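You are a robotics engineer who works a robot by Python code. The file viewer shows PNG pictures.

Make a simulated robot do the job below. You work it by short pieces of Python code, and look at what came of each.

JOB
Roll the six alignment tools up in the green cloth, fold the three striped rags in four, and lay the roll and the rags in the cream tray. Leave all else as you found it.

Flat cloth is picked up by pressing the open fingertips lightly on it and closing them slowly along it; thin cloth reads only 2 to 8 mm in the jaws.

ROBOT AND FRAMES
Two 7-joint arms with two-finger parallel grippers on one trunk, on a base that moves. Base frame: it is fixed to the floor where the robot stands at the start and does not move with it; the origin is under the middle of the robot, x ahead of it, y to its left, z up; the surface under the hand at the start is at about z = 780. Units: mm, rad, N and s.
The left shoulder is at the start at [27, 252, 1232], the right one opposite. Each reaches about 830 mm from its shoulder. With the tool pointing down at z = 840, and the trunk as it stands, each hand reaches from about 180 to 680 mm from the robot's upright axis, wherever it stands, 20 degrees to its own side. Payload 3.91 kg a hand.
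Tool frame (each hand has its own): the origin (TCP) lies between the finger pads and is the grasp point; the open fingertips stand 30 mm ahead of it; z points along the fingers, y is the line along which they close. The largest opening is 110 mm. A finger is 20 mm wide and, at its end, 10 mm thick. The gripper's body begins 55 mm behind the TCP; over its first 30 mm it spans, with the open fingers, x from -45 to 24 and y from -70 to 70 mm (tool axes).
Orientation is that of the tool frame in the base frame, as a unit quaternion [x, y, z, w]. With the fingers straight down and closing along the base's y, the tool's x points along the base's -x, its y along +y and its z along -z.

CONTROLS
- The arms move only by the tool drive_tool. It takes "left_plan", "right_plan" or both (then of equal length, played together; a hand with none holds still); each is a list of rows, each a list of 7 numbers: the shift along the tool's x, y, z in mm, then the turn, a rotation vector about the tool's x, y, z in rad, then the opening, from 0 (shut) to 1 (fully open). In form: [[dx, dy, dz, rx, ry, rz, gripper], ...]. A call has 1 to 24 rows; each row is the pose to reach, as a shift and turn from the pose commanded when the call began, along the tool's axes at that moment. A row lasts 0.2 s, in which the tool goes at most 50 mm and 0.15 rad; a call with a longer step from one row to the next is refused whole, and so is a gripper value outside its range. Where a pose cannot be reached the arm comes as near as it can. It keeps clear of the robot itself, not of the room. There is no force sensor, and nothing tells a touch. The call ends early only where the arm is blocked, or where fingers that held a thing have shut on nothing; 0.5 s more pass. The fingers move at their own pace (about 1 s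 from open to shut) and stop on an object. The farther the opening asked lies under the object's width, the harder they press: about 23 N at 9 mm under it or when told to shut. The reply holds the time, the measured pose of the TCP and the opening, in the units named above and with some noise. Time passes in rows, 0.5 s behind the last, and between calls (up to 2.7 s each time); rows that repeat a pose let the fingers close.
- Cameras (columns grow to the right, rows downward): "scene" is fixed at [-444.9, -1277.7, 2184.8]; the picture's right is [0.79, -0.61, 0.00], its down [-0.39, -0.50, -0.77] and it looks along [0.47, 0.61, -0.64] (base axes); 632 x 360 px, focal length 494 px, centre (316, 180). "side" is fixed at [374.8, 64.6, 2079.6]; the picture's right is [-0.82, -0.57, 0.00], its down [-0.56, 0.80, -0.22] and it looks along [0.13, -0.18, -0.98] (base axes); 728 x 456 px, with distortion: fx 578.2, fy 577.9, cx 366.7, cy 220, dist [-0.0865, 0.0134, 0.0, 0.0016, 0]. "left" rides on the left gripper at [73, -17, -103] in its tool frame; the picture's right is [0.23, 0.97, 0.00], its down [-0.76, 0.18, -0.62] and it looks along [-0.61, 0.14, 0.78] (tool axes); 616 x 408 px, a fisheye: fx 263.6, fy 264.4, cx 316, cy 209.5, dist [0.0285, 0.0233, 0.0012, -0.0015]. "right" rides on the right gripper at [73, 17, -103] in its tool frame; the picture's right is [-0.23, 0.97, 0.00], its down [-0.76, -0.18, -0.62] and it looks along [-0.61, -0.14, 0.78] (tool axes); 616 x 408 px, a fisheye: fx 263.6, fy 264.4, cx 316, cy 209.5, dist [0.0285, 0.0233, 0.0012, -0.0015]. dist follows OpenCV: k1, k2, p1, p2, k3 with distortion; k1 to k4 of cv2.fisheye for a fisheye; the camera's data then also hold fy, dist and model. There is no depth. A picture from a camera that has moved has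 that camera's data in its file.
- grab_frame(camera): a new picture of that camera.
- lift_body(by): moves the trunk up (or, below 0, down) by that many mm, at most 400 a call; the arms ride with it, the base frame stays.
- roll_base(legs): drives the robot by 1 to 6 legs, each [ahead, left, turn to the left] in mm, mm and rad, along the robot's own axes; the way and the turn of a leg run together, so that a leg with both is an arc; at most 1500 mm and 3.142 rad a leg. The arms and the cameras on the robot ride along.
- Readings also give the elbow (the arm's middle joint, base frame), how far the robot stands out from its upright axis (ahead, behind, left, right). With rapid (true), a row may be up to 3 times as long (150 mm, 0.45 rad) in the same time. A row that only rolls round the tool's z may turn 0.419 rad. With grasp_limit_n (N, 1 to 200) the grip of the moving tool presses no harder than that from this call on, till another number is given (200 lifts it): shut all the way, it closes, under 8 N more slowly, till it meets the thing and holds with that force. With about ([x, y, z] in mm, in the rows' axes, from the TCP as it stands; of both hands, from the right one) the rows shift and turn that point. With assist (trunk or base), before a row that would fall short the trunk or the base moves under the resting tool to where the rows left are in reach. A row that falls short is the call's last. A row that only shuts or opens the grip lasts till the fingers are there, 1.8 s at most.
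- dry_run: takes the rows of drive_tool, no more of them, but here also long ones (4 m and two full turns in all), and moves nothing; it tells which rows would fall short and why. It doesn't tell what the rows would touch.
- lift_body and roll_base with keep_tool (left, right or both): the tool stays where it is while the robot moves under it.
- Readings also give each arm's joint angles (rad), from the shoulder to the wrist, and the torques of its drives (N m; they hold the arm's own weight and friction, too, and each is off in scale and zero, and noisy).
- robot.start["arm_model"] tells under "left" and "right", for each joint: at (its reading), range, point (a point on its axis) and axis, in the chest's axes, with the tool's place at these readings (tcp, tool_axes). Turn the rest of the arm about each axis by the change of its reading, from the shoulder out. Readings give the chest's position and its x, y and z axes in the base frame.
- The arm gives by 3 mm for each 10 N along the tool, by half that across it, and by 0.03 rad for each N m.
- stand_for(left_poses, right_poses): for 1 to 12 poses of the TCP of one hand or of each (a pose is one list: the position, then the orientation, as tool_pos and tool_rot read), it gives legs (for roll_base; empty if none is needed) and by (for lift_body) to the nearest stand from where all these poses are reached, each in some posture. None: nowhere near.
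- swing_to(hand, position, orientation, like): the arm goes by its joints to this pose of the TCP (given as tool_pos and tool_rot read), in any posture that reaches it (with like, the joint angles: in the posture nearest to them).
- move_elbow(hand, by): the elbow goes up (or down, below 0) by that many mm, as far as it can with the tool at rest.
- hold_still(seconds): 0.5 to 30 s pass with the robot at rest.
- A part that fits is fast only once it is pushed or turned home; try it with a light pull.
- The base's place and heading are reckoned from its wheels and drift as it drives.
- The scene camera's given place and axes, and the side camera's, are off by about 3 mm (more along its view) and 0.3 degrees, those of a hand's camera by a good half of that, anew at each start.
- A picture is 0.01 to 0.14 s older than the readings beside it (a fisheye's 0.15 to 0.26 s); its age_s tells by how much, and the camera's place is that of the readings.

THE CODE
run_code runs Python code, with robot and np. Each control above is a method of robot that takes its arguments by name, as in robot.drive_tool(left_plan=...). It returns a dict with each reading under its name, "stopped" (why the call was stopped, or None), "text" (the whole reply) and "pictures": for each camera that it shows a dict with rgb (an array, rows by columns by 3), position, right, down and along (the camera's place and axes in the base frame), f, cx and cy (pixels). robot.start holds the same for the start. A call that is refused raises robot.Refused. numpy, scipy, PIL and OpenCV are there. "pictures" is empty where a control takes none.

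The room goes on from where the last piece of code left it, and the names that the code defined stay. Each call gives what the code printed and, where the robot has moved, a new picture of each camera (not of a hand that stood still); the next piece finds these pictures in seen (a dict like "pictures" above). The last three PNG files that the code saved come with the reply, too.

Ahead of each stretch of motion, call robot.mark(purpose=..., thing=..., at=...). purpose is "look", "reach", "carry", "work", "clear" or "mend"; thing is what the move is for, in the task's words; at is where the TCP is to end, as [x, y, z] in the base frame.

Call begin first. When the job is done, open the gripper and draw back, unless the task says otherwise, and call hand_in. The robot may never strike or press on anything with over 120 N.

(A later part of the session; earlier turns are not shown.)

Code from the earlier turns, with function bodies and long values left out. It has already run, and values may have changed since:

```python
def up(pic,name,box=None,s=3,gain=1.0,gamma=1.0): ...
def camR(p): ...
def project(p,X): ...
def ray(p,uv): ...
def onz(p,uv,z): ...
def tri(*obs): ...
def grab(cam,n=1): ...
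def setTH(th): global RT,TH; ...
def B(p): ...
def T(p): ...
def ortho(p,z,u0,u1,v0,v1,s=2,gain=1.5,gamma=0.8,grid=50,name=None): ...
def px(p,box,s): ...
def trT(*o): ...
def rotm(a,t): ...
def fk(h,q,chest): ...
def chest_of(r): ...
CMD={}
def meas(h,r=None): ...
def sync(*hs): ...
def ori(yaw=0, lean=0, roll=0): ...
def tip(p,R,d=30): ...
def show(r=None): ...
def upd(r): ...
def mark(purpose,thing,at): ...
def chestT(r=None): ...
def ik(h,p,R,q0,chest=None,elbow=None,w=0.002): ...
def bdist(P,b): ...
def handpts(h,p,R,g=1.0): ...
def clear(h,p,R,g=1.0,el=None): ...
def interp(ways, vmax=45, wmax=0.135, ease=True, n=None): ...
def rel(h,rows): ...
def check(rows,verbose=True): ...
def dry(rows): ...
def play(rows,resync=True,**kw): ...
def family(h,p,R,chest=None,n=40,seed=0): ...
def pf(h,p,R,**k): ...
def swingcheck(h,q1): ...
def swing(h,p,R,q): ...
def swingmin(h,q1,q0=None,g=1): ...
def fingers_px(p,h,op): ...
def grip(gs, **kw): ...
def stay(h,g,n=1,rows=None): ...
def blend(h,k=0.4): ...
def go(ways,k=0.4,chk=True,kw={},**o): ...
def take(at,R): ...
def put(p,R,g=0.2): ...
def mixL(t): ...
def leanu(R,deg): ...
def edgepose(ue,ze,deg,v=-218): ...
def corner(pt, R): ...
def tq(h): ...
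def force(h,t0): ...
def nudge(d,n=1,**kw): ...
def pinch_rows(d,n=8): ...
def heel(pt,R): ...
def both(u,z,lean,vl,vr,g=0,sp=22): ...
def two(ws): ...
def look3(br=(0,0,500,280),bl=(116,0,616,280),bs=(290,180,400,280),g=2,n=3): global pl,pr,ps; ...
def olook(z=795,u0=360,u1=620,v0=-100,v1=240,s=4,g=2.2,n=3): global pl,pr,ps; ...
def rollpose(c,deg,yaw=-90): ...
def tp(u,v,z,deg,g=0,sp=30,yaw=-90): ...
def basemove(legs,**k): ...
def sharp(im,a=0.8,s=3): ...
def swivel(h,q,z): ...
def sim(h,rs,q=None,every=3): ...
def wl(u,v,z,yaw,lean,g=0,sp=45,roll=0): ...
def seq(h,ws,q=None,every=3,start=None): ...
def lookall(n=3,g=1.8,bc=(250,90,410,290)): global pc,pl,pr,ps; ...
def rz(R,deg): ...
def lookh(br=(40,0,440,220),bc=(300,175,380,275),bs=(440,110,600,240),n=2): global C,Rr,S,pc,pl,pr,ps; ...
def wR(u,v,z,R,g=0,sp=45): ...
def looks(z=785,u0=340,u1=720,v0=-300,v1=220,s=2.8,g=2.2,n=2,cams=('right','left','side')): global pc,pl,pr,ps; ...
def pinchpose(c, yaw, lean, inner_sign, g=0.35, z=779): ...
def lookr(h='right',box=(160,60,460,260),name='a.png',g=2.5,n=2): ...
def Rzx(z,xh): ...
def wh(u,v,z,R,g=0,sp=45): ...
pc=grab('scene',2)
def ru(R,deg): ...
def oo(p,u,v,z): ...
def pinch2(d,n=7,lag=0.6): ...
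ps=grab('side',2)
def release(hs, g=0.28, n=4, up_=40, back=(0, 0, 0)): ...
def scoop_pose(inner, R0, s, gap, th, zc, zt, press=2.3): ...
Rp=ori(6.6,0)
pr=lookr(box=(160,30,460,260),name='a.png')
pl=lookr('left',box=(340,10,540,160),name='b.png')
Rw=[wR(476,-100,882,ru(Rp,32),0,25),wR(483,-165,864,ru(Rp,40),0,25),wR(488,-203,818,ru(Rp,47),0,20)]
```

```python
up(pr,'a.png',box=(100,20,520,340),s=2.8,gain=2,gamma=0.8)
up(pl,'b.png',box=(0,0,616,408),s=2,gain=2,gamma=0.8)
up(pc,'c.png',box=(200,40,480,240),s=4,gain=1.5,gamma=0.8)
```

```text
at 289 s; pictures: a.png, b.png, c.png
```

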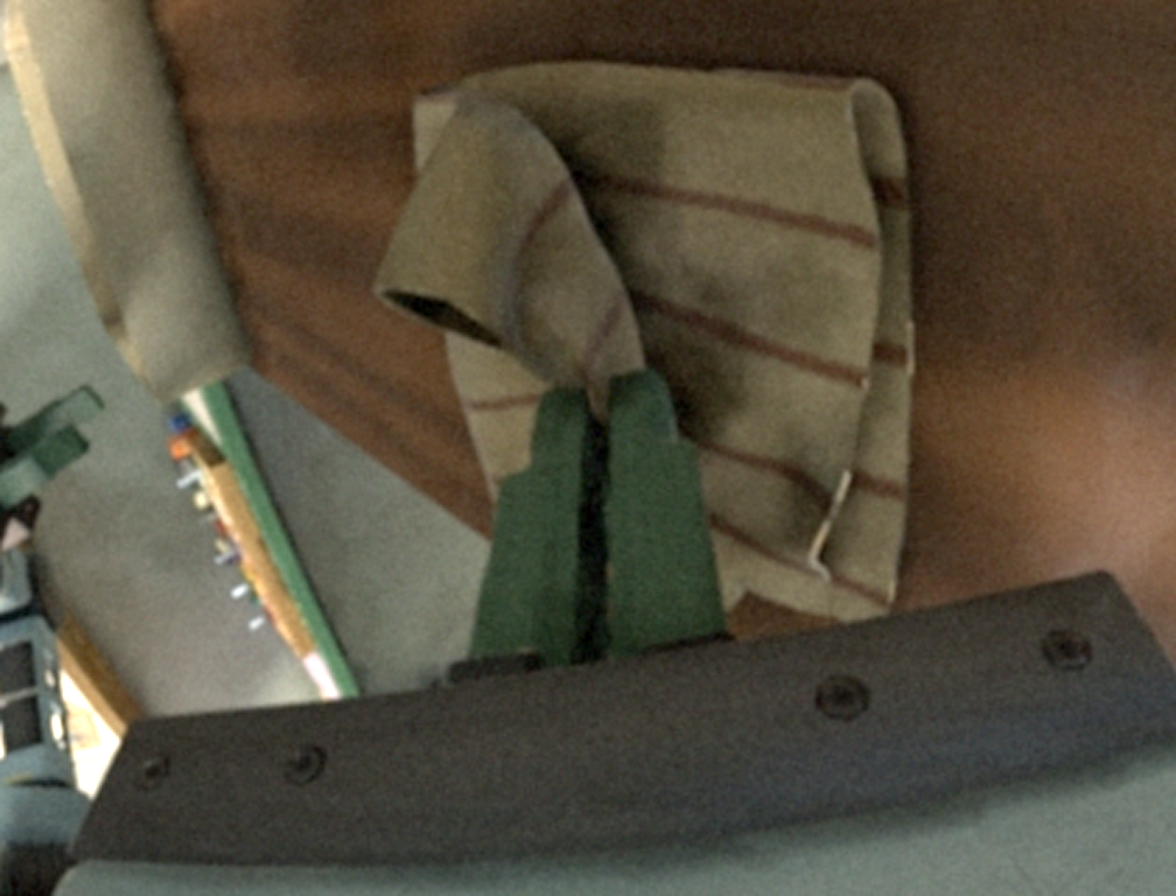

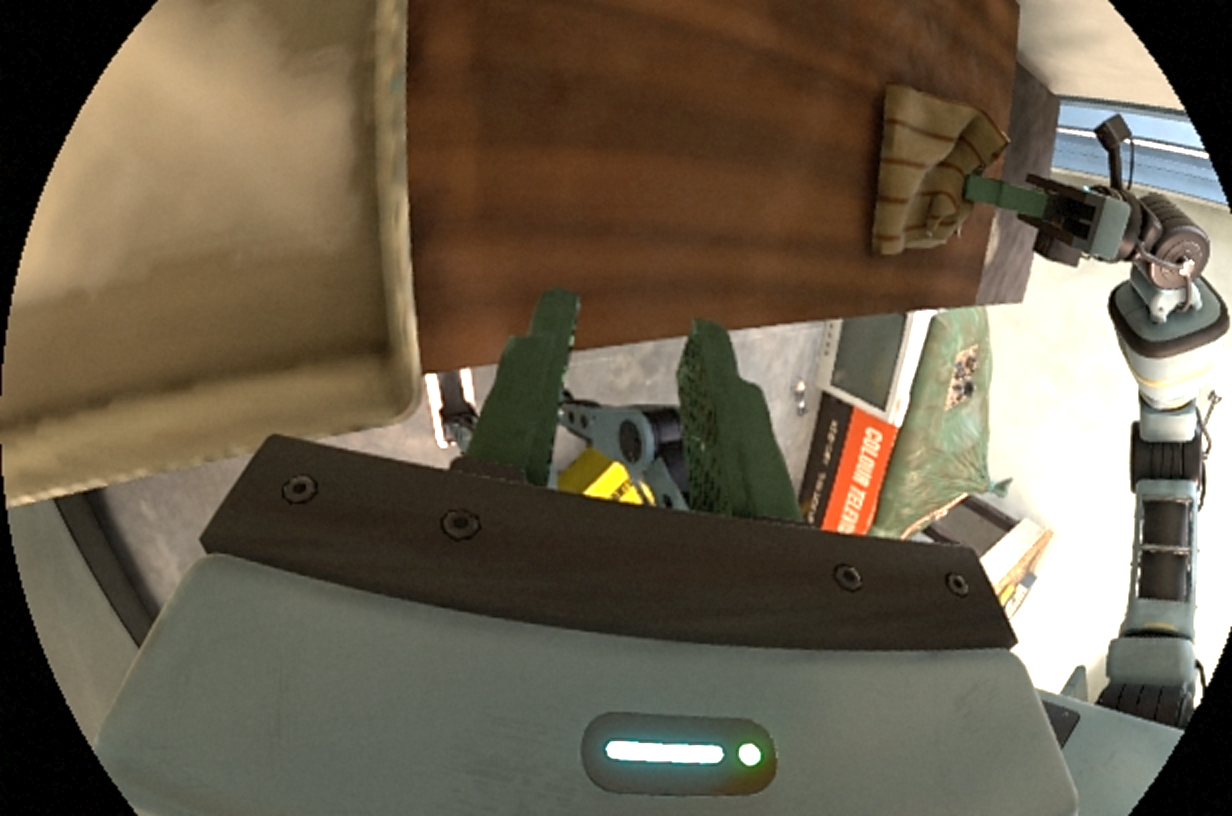

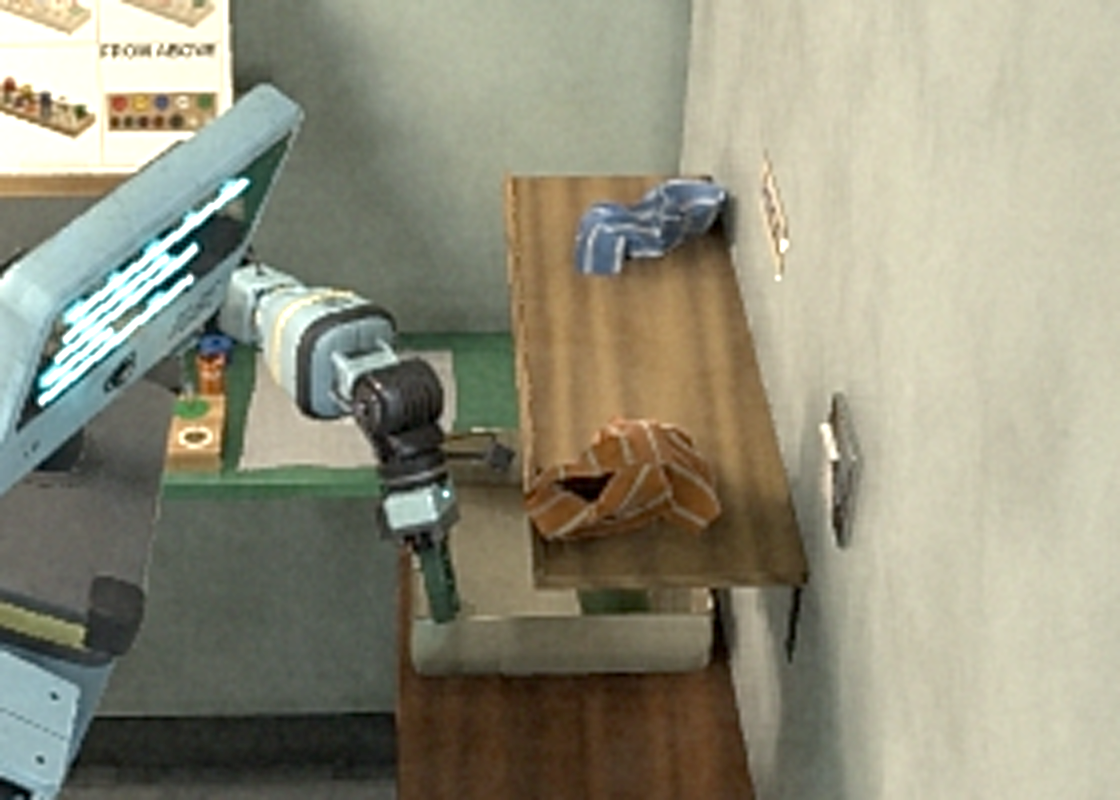

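```python
mark('work','beige striped rag',(489,-247,816))
R1=ru(Rp,55)
r=go({'right':[wR(489,-216,808,ru(Rp,51),0,14),wR(490,-224,799,R1,0,12)]},k=0)
looks(785,380,640,-330,-50,3,cams=('side','left'))
up(pr,'c.png',box=(100,20,520,340),s=2.8,gain=2,gamma=0.8)
```

```text
right 4 rows ikerr 0.0 {'table': 7, 'tips': 10} q [ 1.23  0.9  -1.2   1.5  -1.    0.95 -0.01] el [ 229. -541. 1018.]
right at [ 489.4 -248.4  816.6] err [-0.6  0.2  0.4] ang 0.002 open 3.3 el [ 229. -542. 1019.]
at 291 s; pictures: scene, right, side, a.png, b.png, c.png
```

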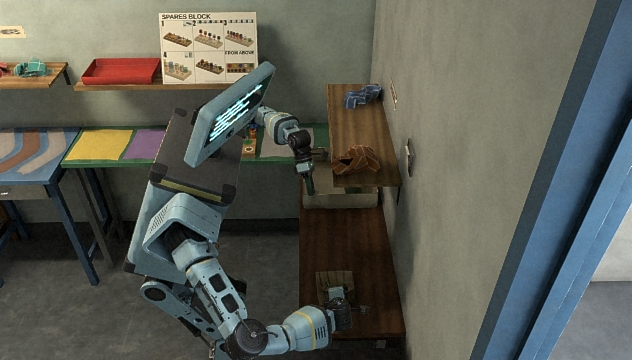

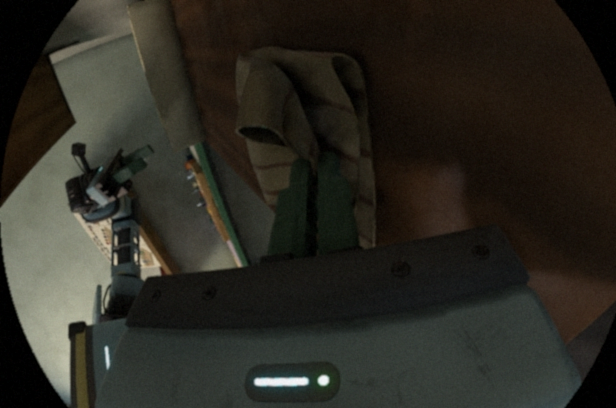

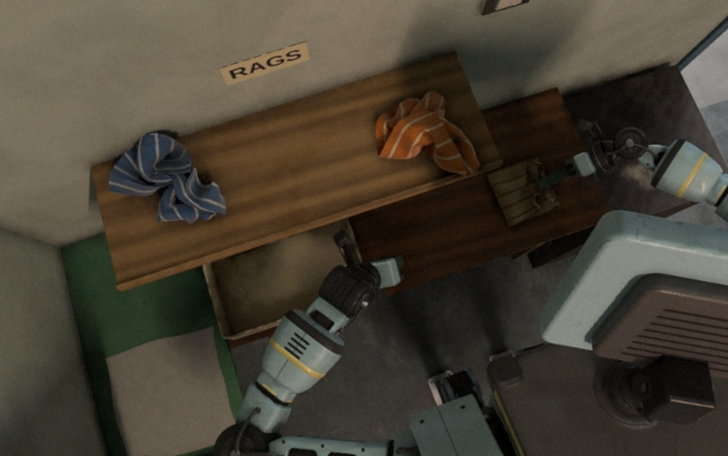

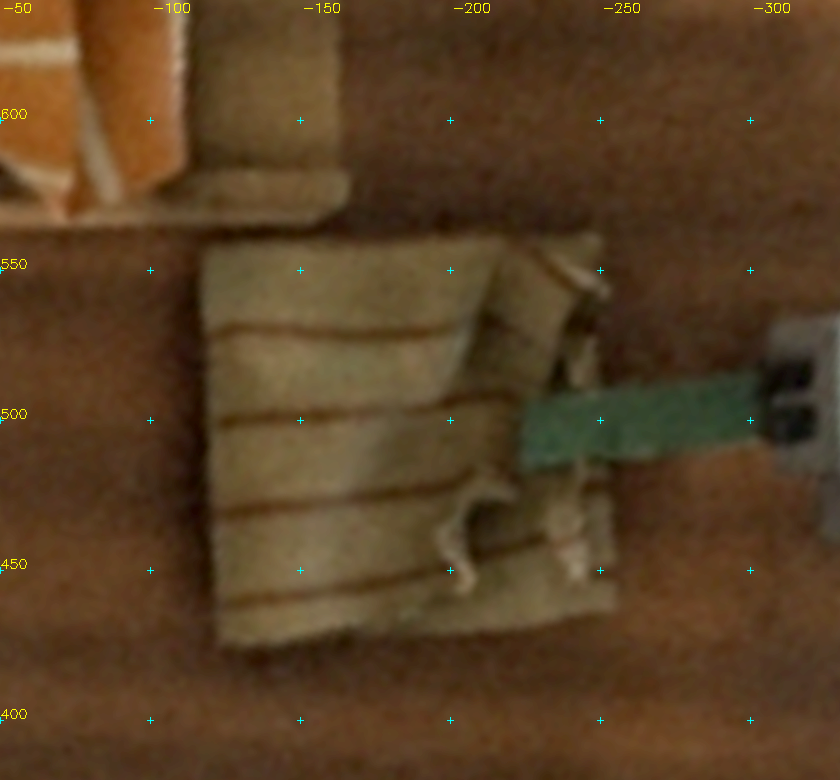

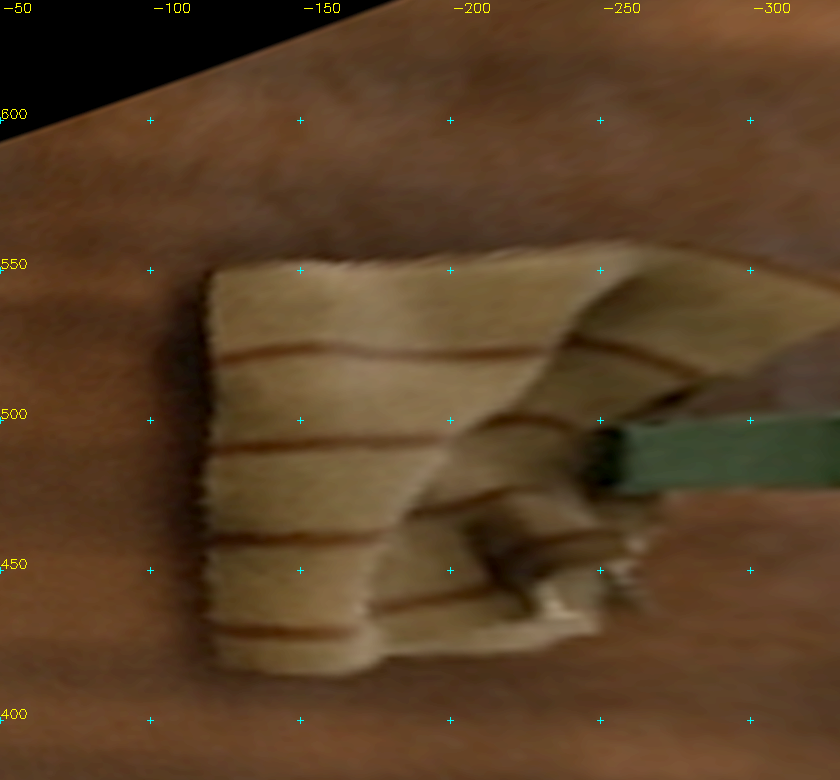

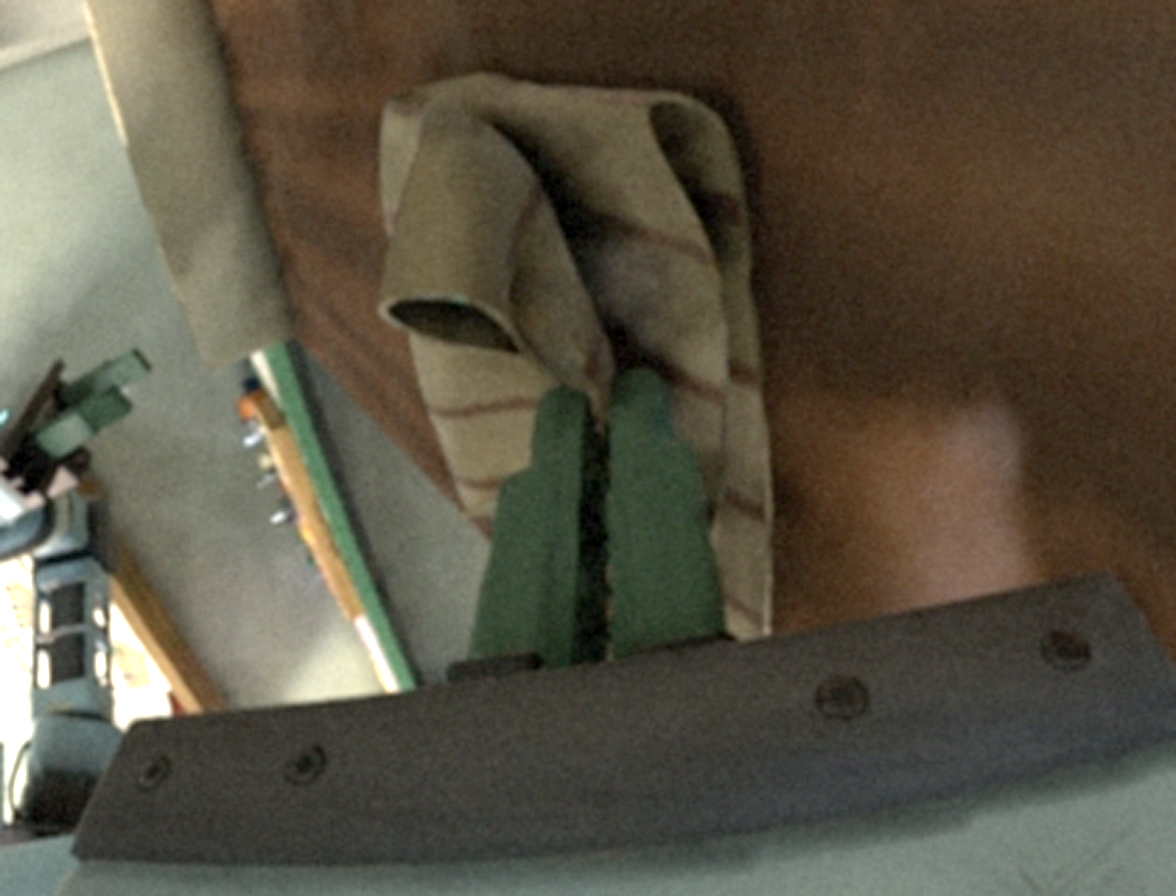

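```python
mark('clear','beige striped rag',(490,-300,860))
rows=release({'right':-1},g=0.16,n=2,up_=32,back=(0,-55,0))
check(rows)
r=play(rows)
looks(785,380,640,-330,-50,3,cams=('side','left'))
up(pr,'c.png',box=(100,20,520,340),s=2.8,gain=2,gamma=0.8)
```

```text
right 7 rows ikerr 0.0 {'table': 8, 'tips': 8} q [ 1.26  1.01 -1.16  1.53 -0.93  1.05 -0.03] el [ 212. -566. 1044.]
right at [ 488.2 -298.5  855.7] err [-0.8  0.   0.3] ang 0.004 open 17.3 el [ 211. -566. 1043.]
at 292 s; pictures: scene, right, side, a.png, b.png, c.png
```

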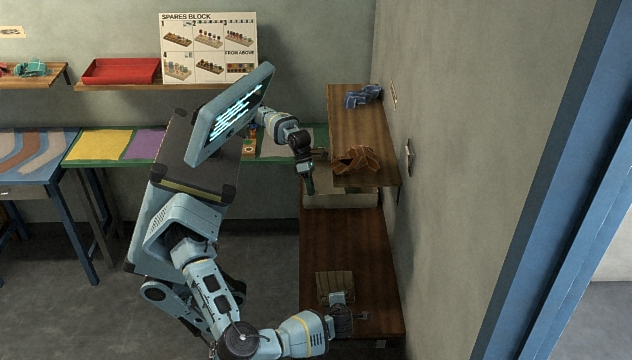

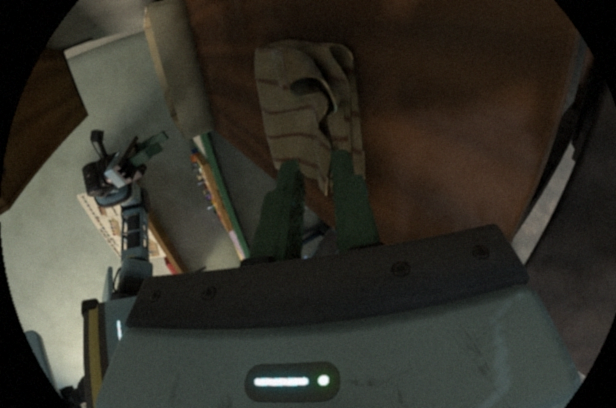

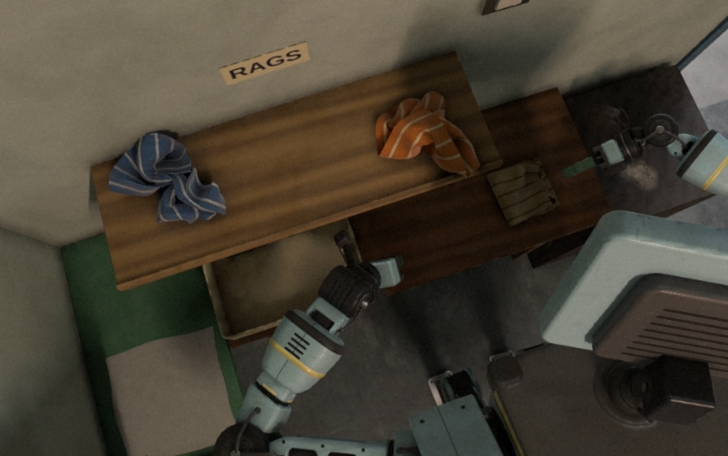

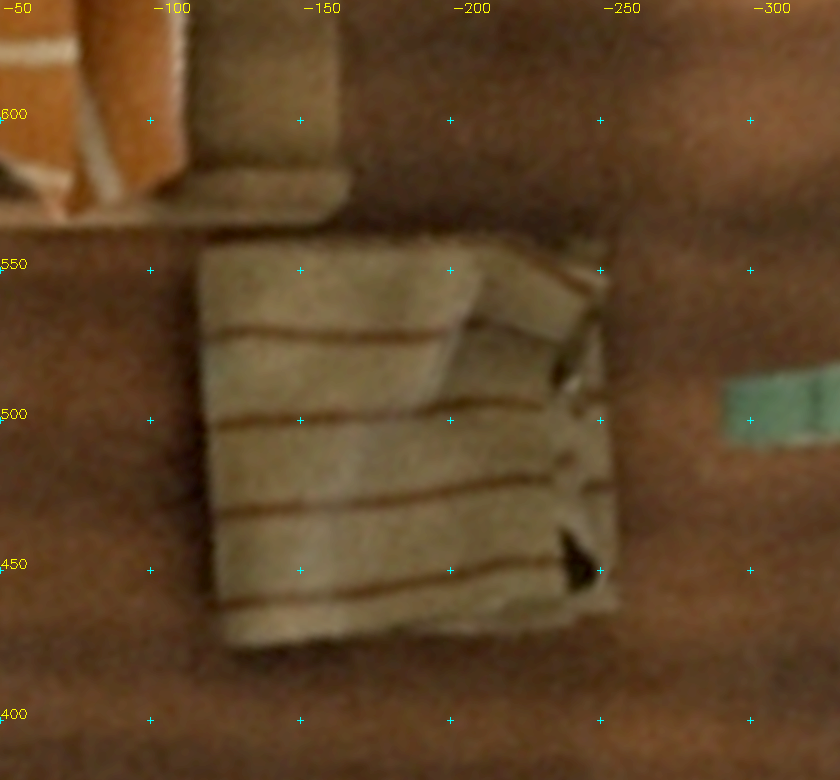

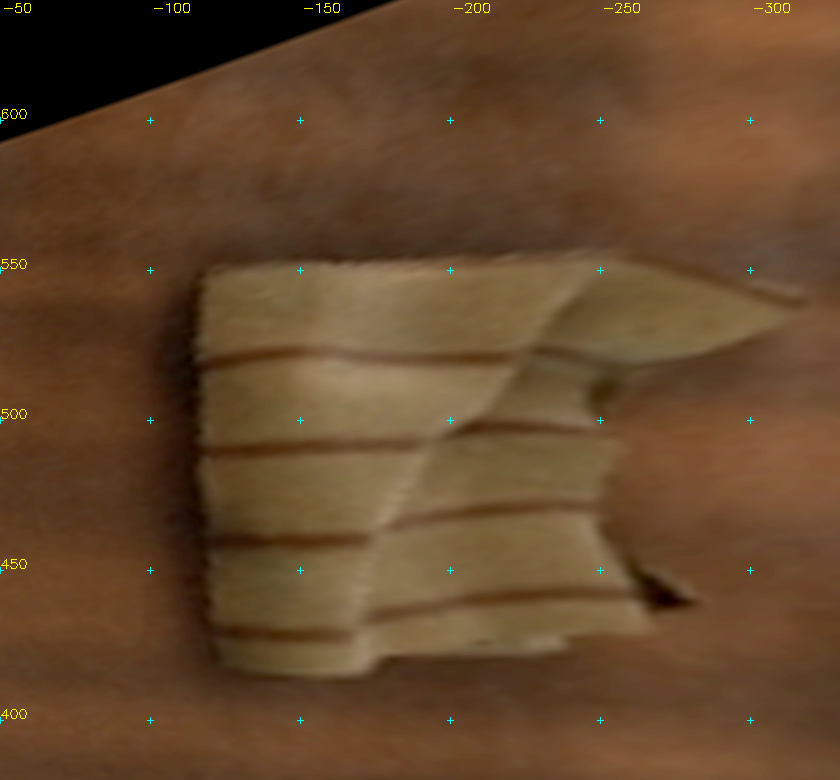

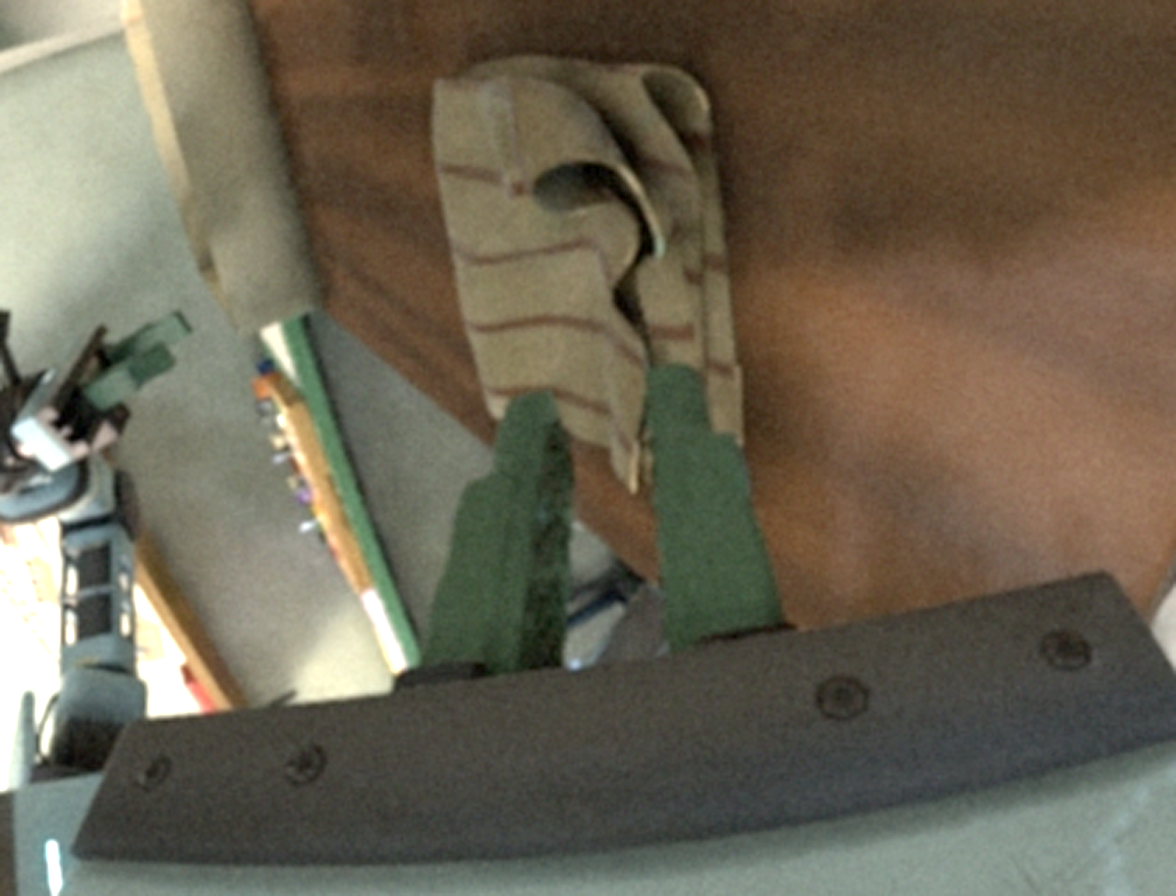

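```python
print(T(pl['position']),T(ps['position']),T(pr['position']))
```

```text
[ 458.27177184  248.19706512 1030.4       ] [ 262.04666454  275.64423738 2079.6       ] [ 561.58540467 -387.8885449   906.6       ]
at 292 s; pictures: none, as the robot has not moved
```

```python
pp=px(pr,(100,20,520,340),2.8)
print('corner',trT(oo(ps,542,-251,785),oo(pl,539,-319,785),pp(535,185)))
print('near corner',trT(oo(ps,443,-248,785),oo(pl,438,-283,785)))
print('crease far',trT(oo(ps,558,-117,785),oo(pl,550,-117,785),pp(436,82)))
print('crease near',trT(oo(ps,425,-124,785),oo(pl,417,-123,785)))
print('valley',trT(oo(ps,528,-203,785),oo(pl,522,-226,785),pp(517,188)))
up(pl,'a.png',box=(420,25,540,140),s=9,gain=2,gamma=0.8)
up(pc,'b.png',box=(300,255,380,320),s=12,gain=2.2,gamma=0.8)
up(pr,'c.png',box=(240,25,380,205),s=6,gain=3,gamma=0.8)
```

```text
corner (array([ 529.6, -234.6,  823.3]), [[0.4, 1.7], [1.1, -1.3], [0.6, -2.1]])
near corner (array([ 439.9, -239.9,  805. ]), [[0.0, 0.1], [0.1, -0.1]])
crease far (array([ 552.2, -113. ,  791.3]), [[-0.1, 2.0], [2.2, -2.0], [1.3, -1.0]])
crease near (array([ 421. , -122.3,  786.8]), [[0.1, 1.7], [1.1, -2.2]])
valley (array([ 520.1, -193.1,  805.6]), [[-0.4, 1.7], [2.0, -1.3], [2.0, -1.0]])
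at 292 s; pictures: a.png, b.png, c.png
```

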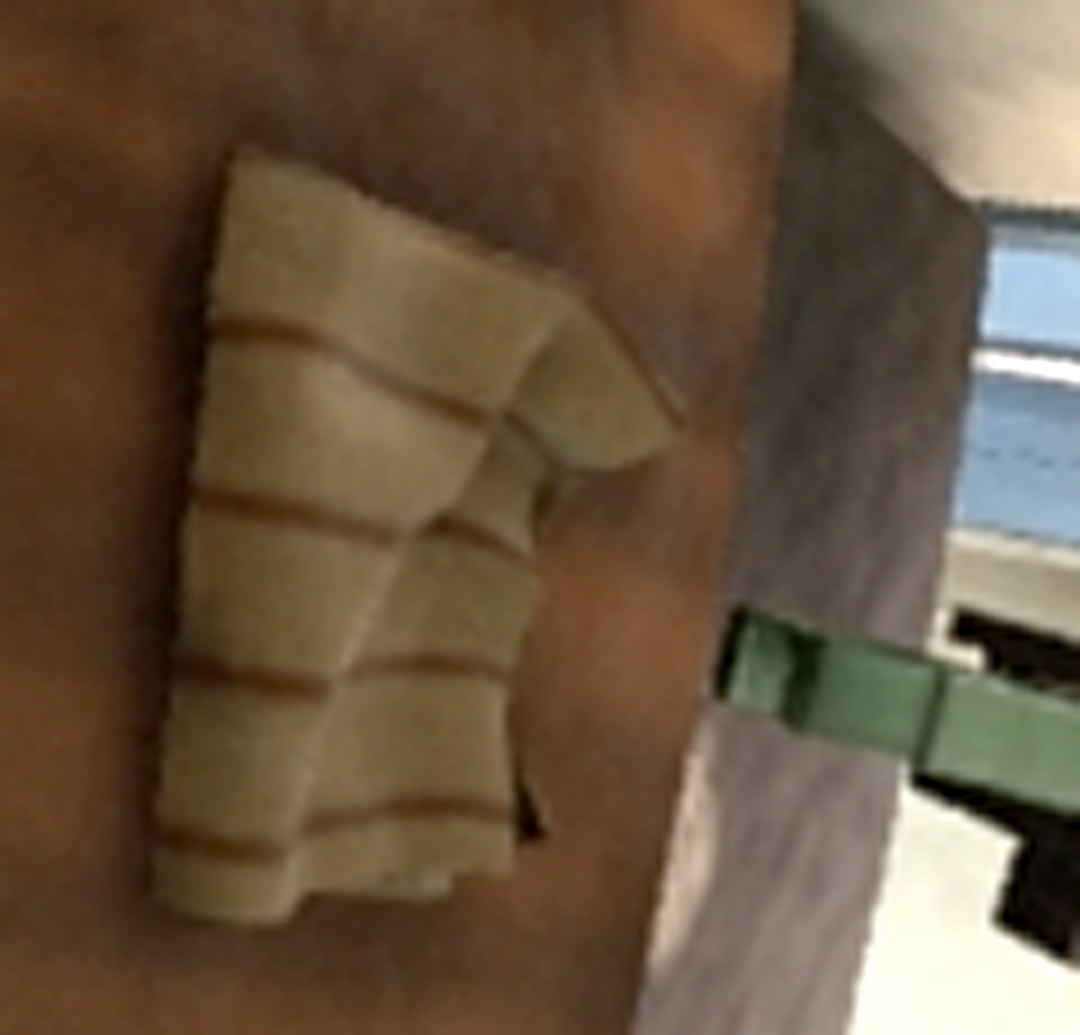

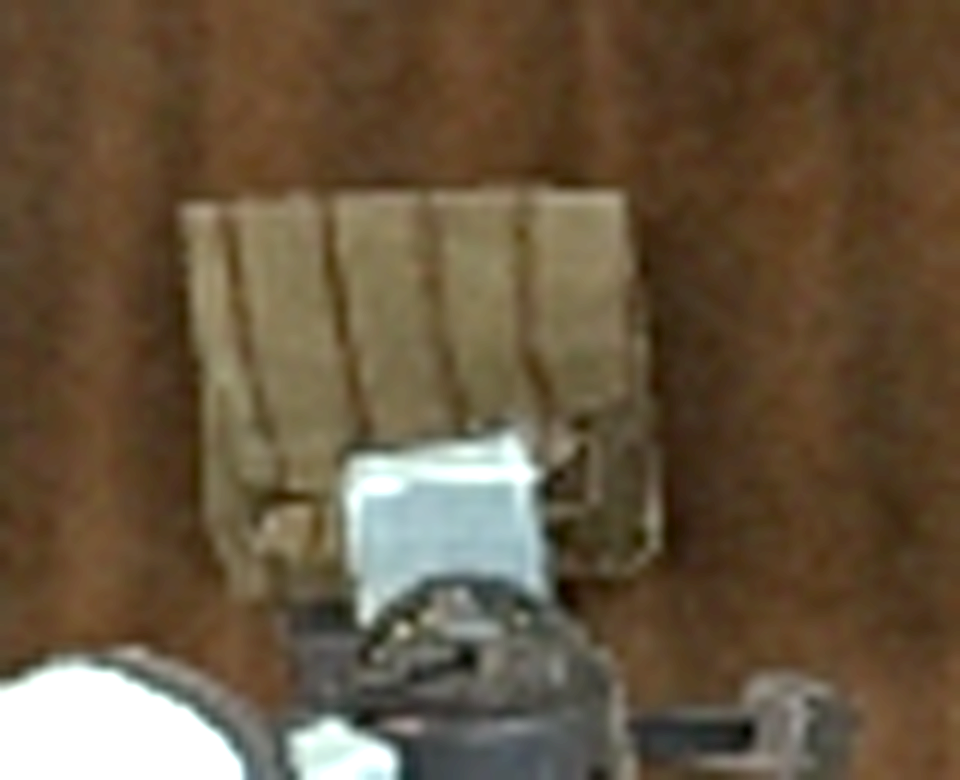

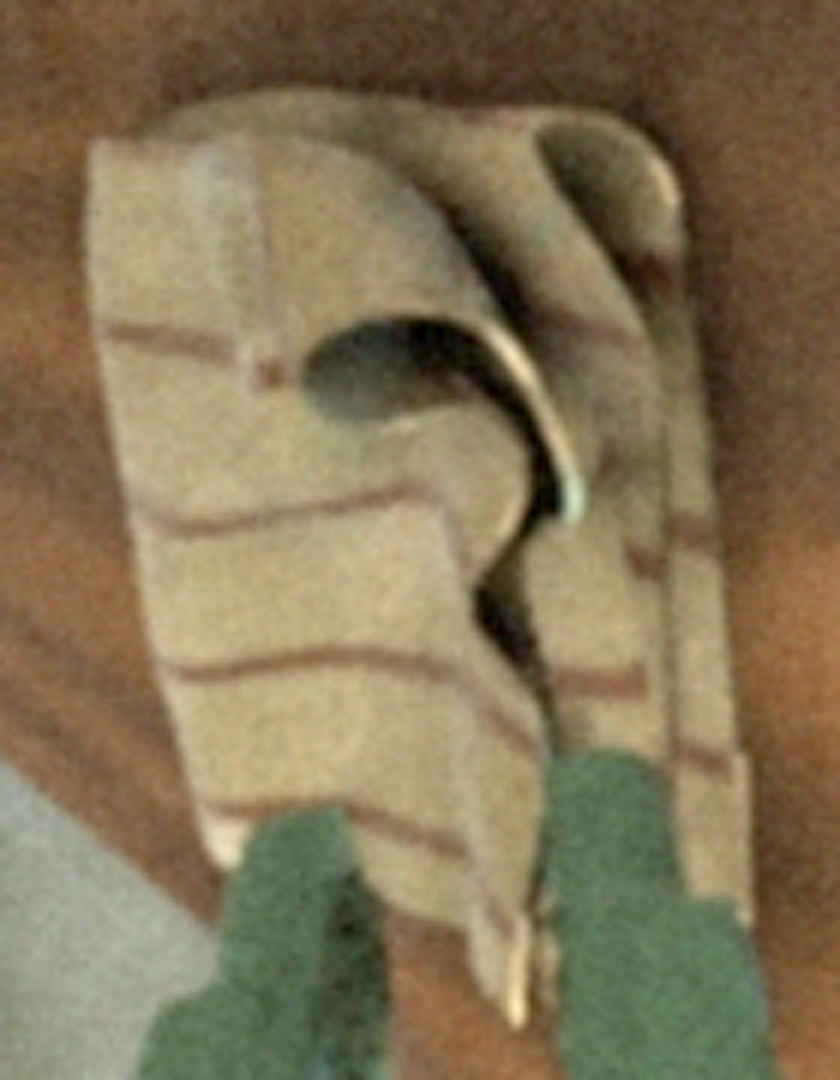

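```python
R0=ori(3.9,0); inner=(488.5,-151)
s0=scoop_pose(inner,R0,1,47,-2.8,782,779.3)
print(s0[0].round(1),s0[1][:,2].round(2))
wl_=[wR(455,0,880,ru(ori(0,6),-12),0.42,45),(s0[0]+[0,3,45],s0[1],s0[2],40),(s0[0]+[0,0,22],s0[1],s0[2],20)]
q,rs=seq('left',wl_)
gaps=[43,39,35,31,27,23,18,12,6,0,0,0]; gl=[45,41,37,33,29,25,20.5,15,10,7,6,6]; ths=[-2.8,-2.8,-2.2,-1,2,6,10,15,19,21,22,22]
sc=[scoop_pose(inner,R0,1,a,t,782,779.3)[:2]+(g/110,) for g,a,t in zip(gaps,gl,ths)]
q=sim('left',[s0]+sc,q=q)
print(sc[-1][1][:,2].round(2))
Rl=leanu(ori(0,0),12)
carry=[wR(484,-160,830,ru(ori(3,3),5),0,30),wR(470,-150,900,ru(ori(2,8),-5),0,40),wR(462,-60,932,ru(Rl,-12),0,45),wR(462,200,932,ru(Rl,-25),0,45),wR(462,330,925,ru(Rl,-25),0,35),wR(462,400,880,ru(Rl,-25),0,30),wR(463,470,825,ru(Rl,-20),0,25),wR(464,505,797,ru(Rl,-14),0,20)]
q,rs=seq('left',carry,q=q,start=sc[-1])
```

```text
[ 486.8 -126.1  808.6] [ 0.   -0.05 -1.  ]
   0 [412. 163. 931.] [ 1.25  1.13 -0.97  2.26 -1.78  1.18  0.91] [ 191.  496. 1068.] 0.0
   3 [445.  33. 915.] [ 1.46  0.57 -1.17  2.02 -1.99  1.56  1.3 ] [ 318.  362. 1029.] 0.0
   6 [479. -93. 878.] [ 1.55  0.09 -1.3   1.47 -2.04  1.64  1.34] [ 362.  208. 1032.] 0.0
   9 [ 487. -126.  831.] [ 1.51 -0.04 -1.36  1.23 -2.08  1.57  1.28] [ 354.  162. 1022.] 0.0
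  min {'shelf': -11, 'lip': -11, 'tips': 19}
   0 [ 487. -126.  809.] [ 1.49 -0.05 -1.38  1.19 -2.1   1.53  1.26] [ 350.  160. 1013.] 0.0
   3 [ 487. -131.  809.] [ 1.49 -0.07 -1.38  1.16 -2.1   1.53  1.26] [ 350.  152. 1015.] 0.0
   6 [ 488. -142.  812.] [ 1.53 -0.2  -1.42  0.99 -2.1   1.62  1.24] [ 347.  111. 1031.] 0.0
   9 [ 489. -156.  813.] [ 1.61 -0.38 -1.57  0.72 -2.03  1.69  1.2 ] [ 333.   54. 1057.] 11.2
   12 [ 489. -159.  812.] [ 1.6  -0.38 -1.57  0.73 -2.06  1.73  1.21] [ 332.   54. 1055.] 21.4
  min {'tips': -3}
[-0.03  0.37 -0.93]
   0 [ 489. -161.  819.] [ 1.62 -0.38 -1.57  0.73 -2.02  1.68  1.21] [ 334.   54. 1060.] 10.6
   3 [ 472. -156.  906.] [ 1.68 -0.09 -1.41  1.35 -2.02  1.64  1.43] [ 371.  146. 1071.] 0.0
   6 [456. -57. 961.] [ 1.66  0.3  -1.29  1.89 -2.02  1.61  1.5 ] [ 368.  278. 1070.] 0.0
   9 [456.  78. 960.] [ 1.53  0.77 -1.14  2.12 -1.89  1.42  1.28] [ 295.  418. 1065.] 0.0
   12 [456. 207. 959.] [ 1.41  1.16 -1.02  2.1  -1.64  1.22  0.91] [ 197.  501. 1095.] 0.0
   15 [456. 314. 954.] [ 1.35  1.38 -0.99  1.96 -1.43  1.16  0.54] [ 139.  528. 1127.] 0.0
   18 [456. 395. 921.] [ 1.27  1.45 -1.02  1.76 -1.3   1.11  0.23] [ 117.  534. 1136.] 0.0
   21 [456. 457. 872.] [ 1.2   1.43 -1.06  1.56 -1.26  1.07  0.  ] [ 119.  532. 1126.] 0.0
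   24 [458. 505. 831.] [ 1.18  1.39 -1.09  1.41 -1.35  1.04 -0.09] [ 128.  529. 1113.] 0.0
   25 [458. 512. 825.] [ 1.18  1.38 -1.1   1.4  -1.38  1.03 -0.09] [ 130.  528. 1111.] 0.0
  min {'shelf': 12, 'trayL': 3, 'trayF': 21, 'lshelf': 24, 'green': 22, 'lip': 14, 'tips': 7}
at 292 s; pictures: none, as the robot has not moved
```

```python
R0=ori(3.9,6); inner=(488.5,-151)
s0=scoop_pose(inner,R0,1,47,-2.8,782,779.3,press=1.8)
wl_=[wR(435,50,860,ru(ori(0,10),-20),0.42,45),wR(475,-80,828,ru(ori(3,8),-10),0.42,40),(s0[0]+[0,1,24],s0[1],s0[2],25)]
q,rs=seq('left',wl_)
gaps=[43,39,35,31,27,23,18,12,6,0,0,0]; gl=[45,41,37,33,29,25,20.5,15,10,7,6,6]; ths=[-2.8,-2.8,-2.2,-1,2,5,8,11,13,14,14,14]
sc=[scoop_pose(inner,R0,1,a,t,782,779.3,press=1.8)[:2]+(g/110,) for g,a,t in zip(gaps,gl,ths)]
q=sim('left',[s0]+sc,q=q)
wr_=[wR(470,-300,865,ru(ori(6,5),48),0.2,30),wR(450,-315,895,ru(ori(8,10),40),0.25,30),wR(440,-320,905,ru(ori(8,12),36),0.3,30)]
q,rs=seq('right',wr_)
```

```text
0 [409. 165. 923.] [ 1.22  1.14 -0.97  2.26 -1.79  1.14  0.91] [ 185.  499. 1068.] 0.0
   3 [434.  42. 883.] [ 1.33  0.64 -1.16  2.08 -2.1   1.44  1.31] [ 289.  384. 1005.] 0.0
   6 [469. -70. 859.] [ 1.46  0.23 -1.3   1.68 -2.17  1.54  1.39] [ 346.  254. 1007.] 0.0
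   9 [ 484. -125.  833.] [ 1.5  -0.02 -1.37  1.34 -2.19  1.57  1.35] [ 353.  171. 1016.] 0.0
  min {'shelf': 27, 'lip': 27, 'tips': 20}
   0 [ 484. -126.  809.] [ 1.47 -0.03 -1.39  1.29 -2.21  1.52  1.33] [ 347.  167. 1007.] 0.0
   3 [ 484. -132.  809.] [ 1.47 -0.05 -1.4   1.26 -2.21  1.53  1.33] [ 347.  160. 1009.] 0.0
   6 [ 485. -141.  812.] [ 1.51 -0.16 -1.43  1.12 -2.21  1.61  1.33] [ 346.  124. 1022.] 0.0
   9 [ 485. -153.  813.] [ 1.54 -0.3  -1.47  0.91 -2.21  1.67  1.29] [ 337.   79. 1036.] 0.0
   12 [ 486. -156.  812.] [ 1.54 -0.33 -1.48  0.87 -2.21  1.68  1.28] [ 334.   71. 1038.] 0.0
  min {'tips': -4}
   0 [ 482. -307.  864.] [ 1.26  1.06 -1.15  1.6  -0.97  1.02  0.02] [ 201. -576. 1054.] 0.0
   3 [ 442. -335.  920.] [ 1.34  1.33 -1.16  1.98 -1.25  0.9   0.33] [ 147. -614. 1112.] 0.0
   4 [ 434. -338.  928.] [ 1.35  1.36 -1.16  2.05 -1.32  0.89  0.41] [ 138. -618. 1120.] 0.0
  min {'tips': 49}
at 292 s; pictures: none, as the robot has not moved
```

```python
mark('reach','folded beige rag',s0[0])
r=go({'left':wl_,'right':wr_})
looks(787,380,640,-330,-50,3,cams=('left','right'))
up(pl,'c.png',box=(100,20,520,340),s=2.8,gain=2,gamma=0.8)
```

```text
left 10 rows ikerr 0.0 {'shelf': 27, 'trayR': 54, 'lip': 27, 'tips': 20} q [ 1.5  -0.02 -1.37  1.34 -2.19  1.57  1.35] el [ 353.  171. 1016.]
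right 10 rows ikerr 0.0 {'table': 57, 'tips': 47} q [ 1.36  1.36 -1.17  2.05 -1.32  0.89  0.41] el [ 138. -618. 1121.]
left at [ 482.9 -124.8  833. ] err [-0.9  0.5  0.1] ang 0.005 open 45.3 el [ 351.  170. 1012.]
right at [ 434.6 -338.3  928. ] err [ 0.8 -0.3 -0.2] ang 0.005 open 31.4 el [ 140. -618. 1120.]
at 295 s; pictures: scene, right, left, side, a.png, b.png, c.png
```

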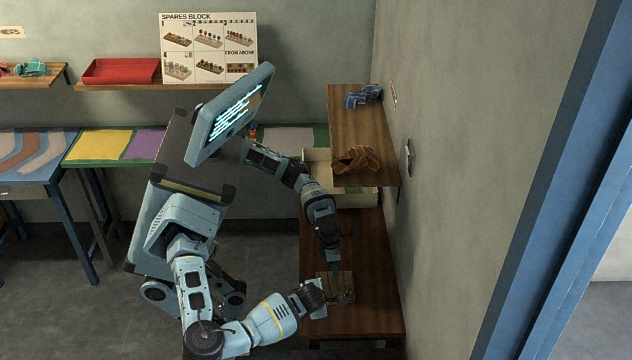

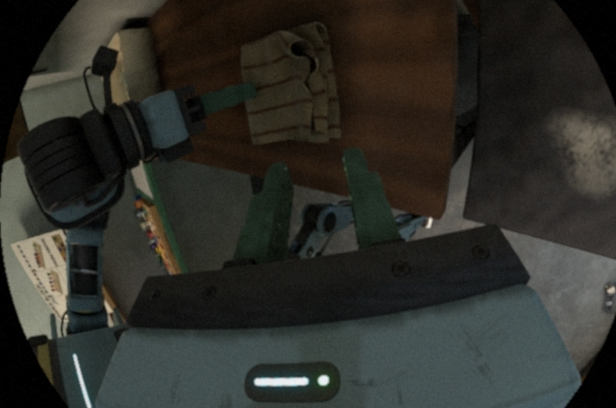

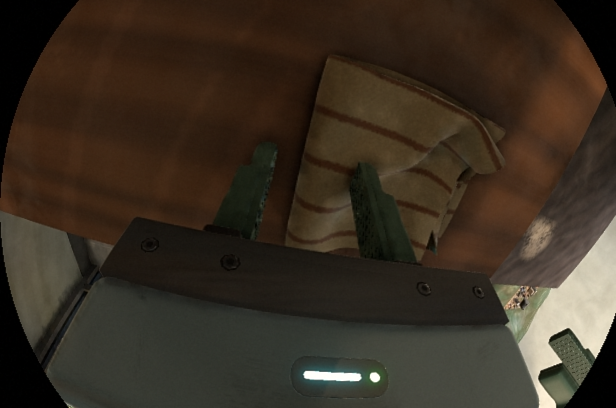

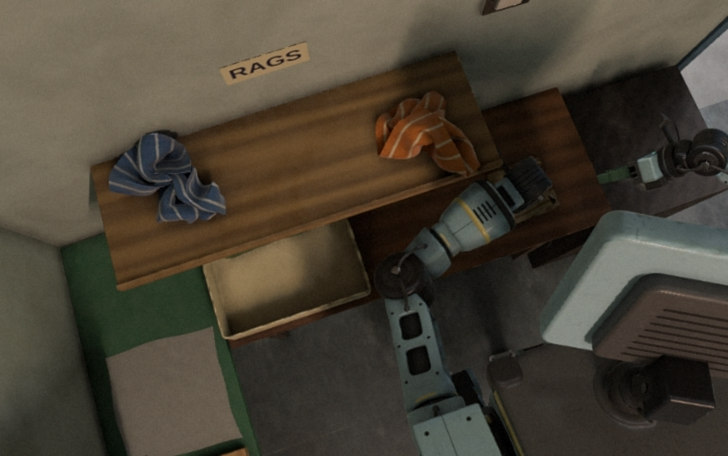

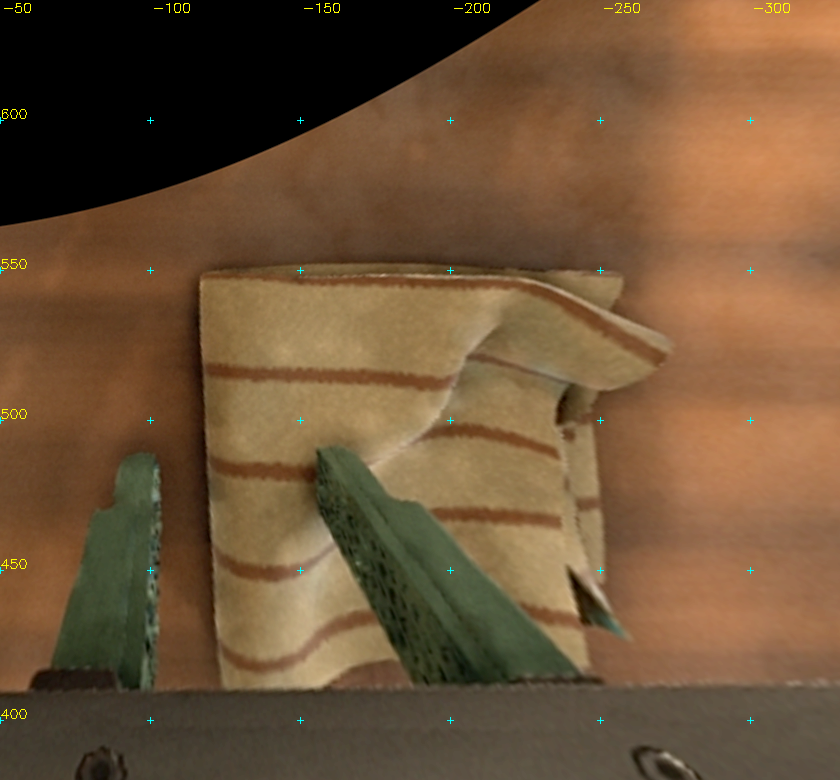

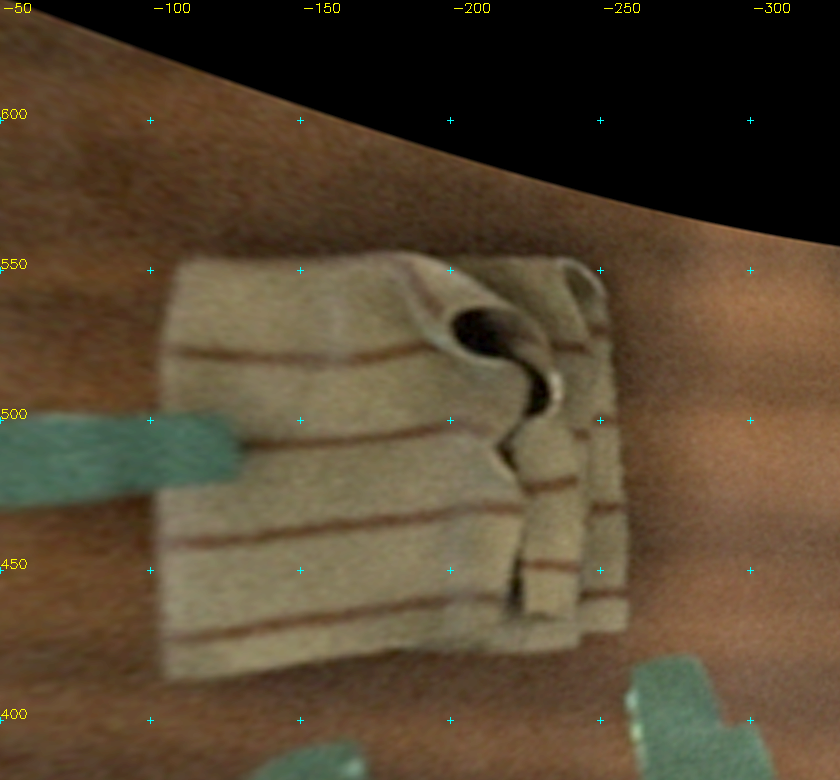

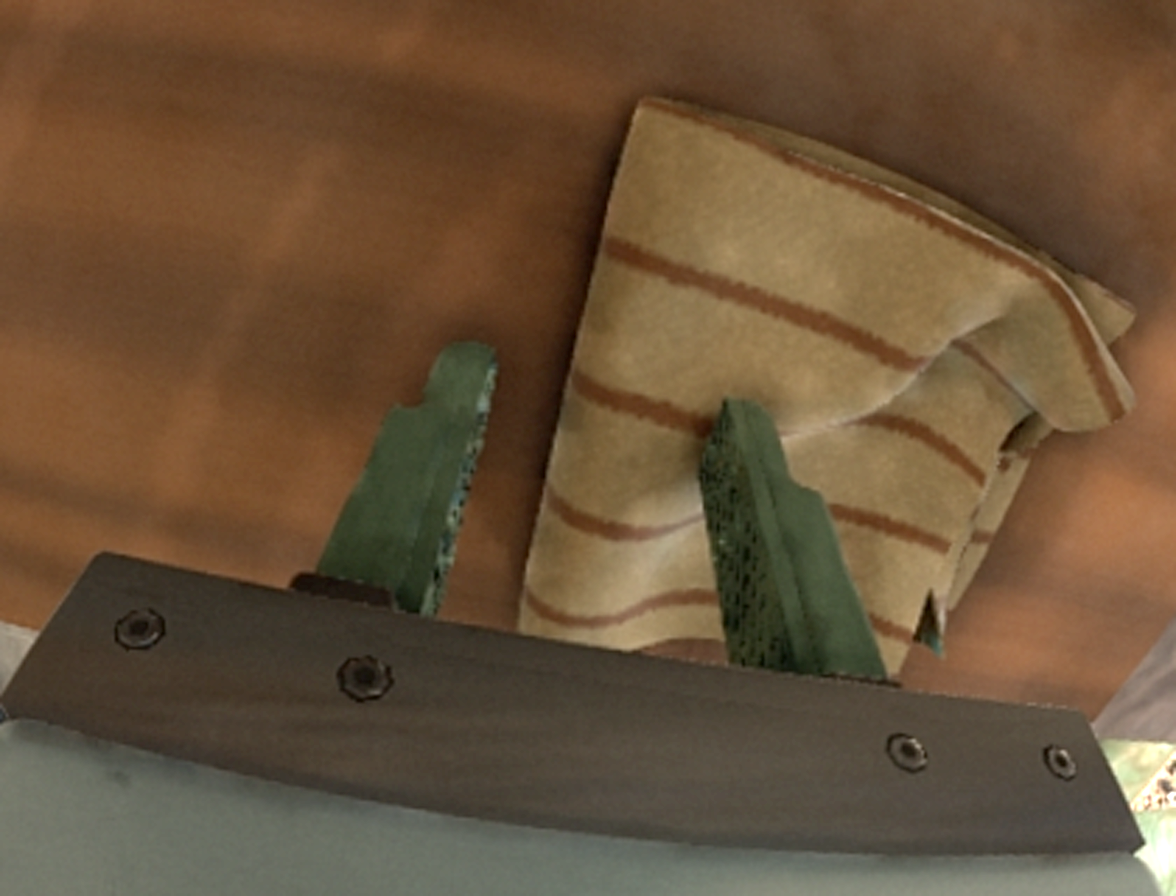

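```python
inner=(485,-153)
s0=scoop_pose(inner,R0,1,47,-2.8,782,779.3,press=1.8)
sc=[scoop_pose(inner,R0,1,a,t,782,779.3,press=1.8)[:2]+(g/110,) for g,a,t in zip(gaps,gl,ths)]
mark('reach','folded beige rag',sc[-1][0])
p0=CMD['left'][0]
rows=[(p0+(s0[0]-p0)*f,s0[1],s0[2]) for f in (0.5,0.85,1)]+sc
r=play({'left':rows},resync=False)
looks(787,380,640,-330,-50,3,cams=('left','right'))
up(pl,'c.png',box=(100,20,520,340),s=2.8,gain=2,gamma=0.8)
```

```text
left at [ 482.2 -157.   814.9] err [0.  0.5 2.6] ang 0.003 open 8.6 el [ 333.   72. 1037.]
at 298 s; pictures: scene, left, side, a.png, b.png, c.png
```

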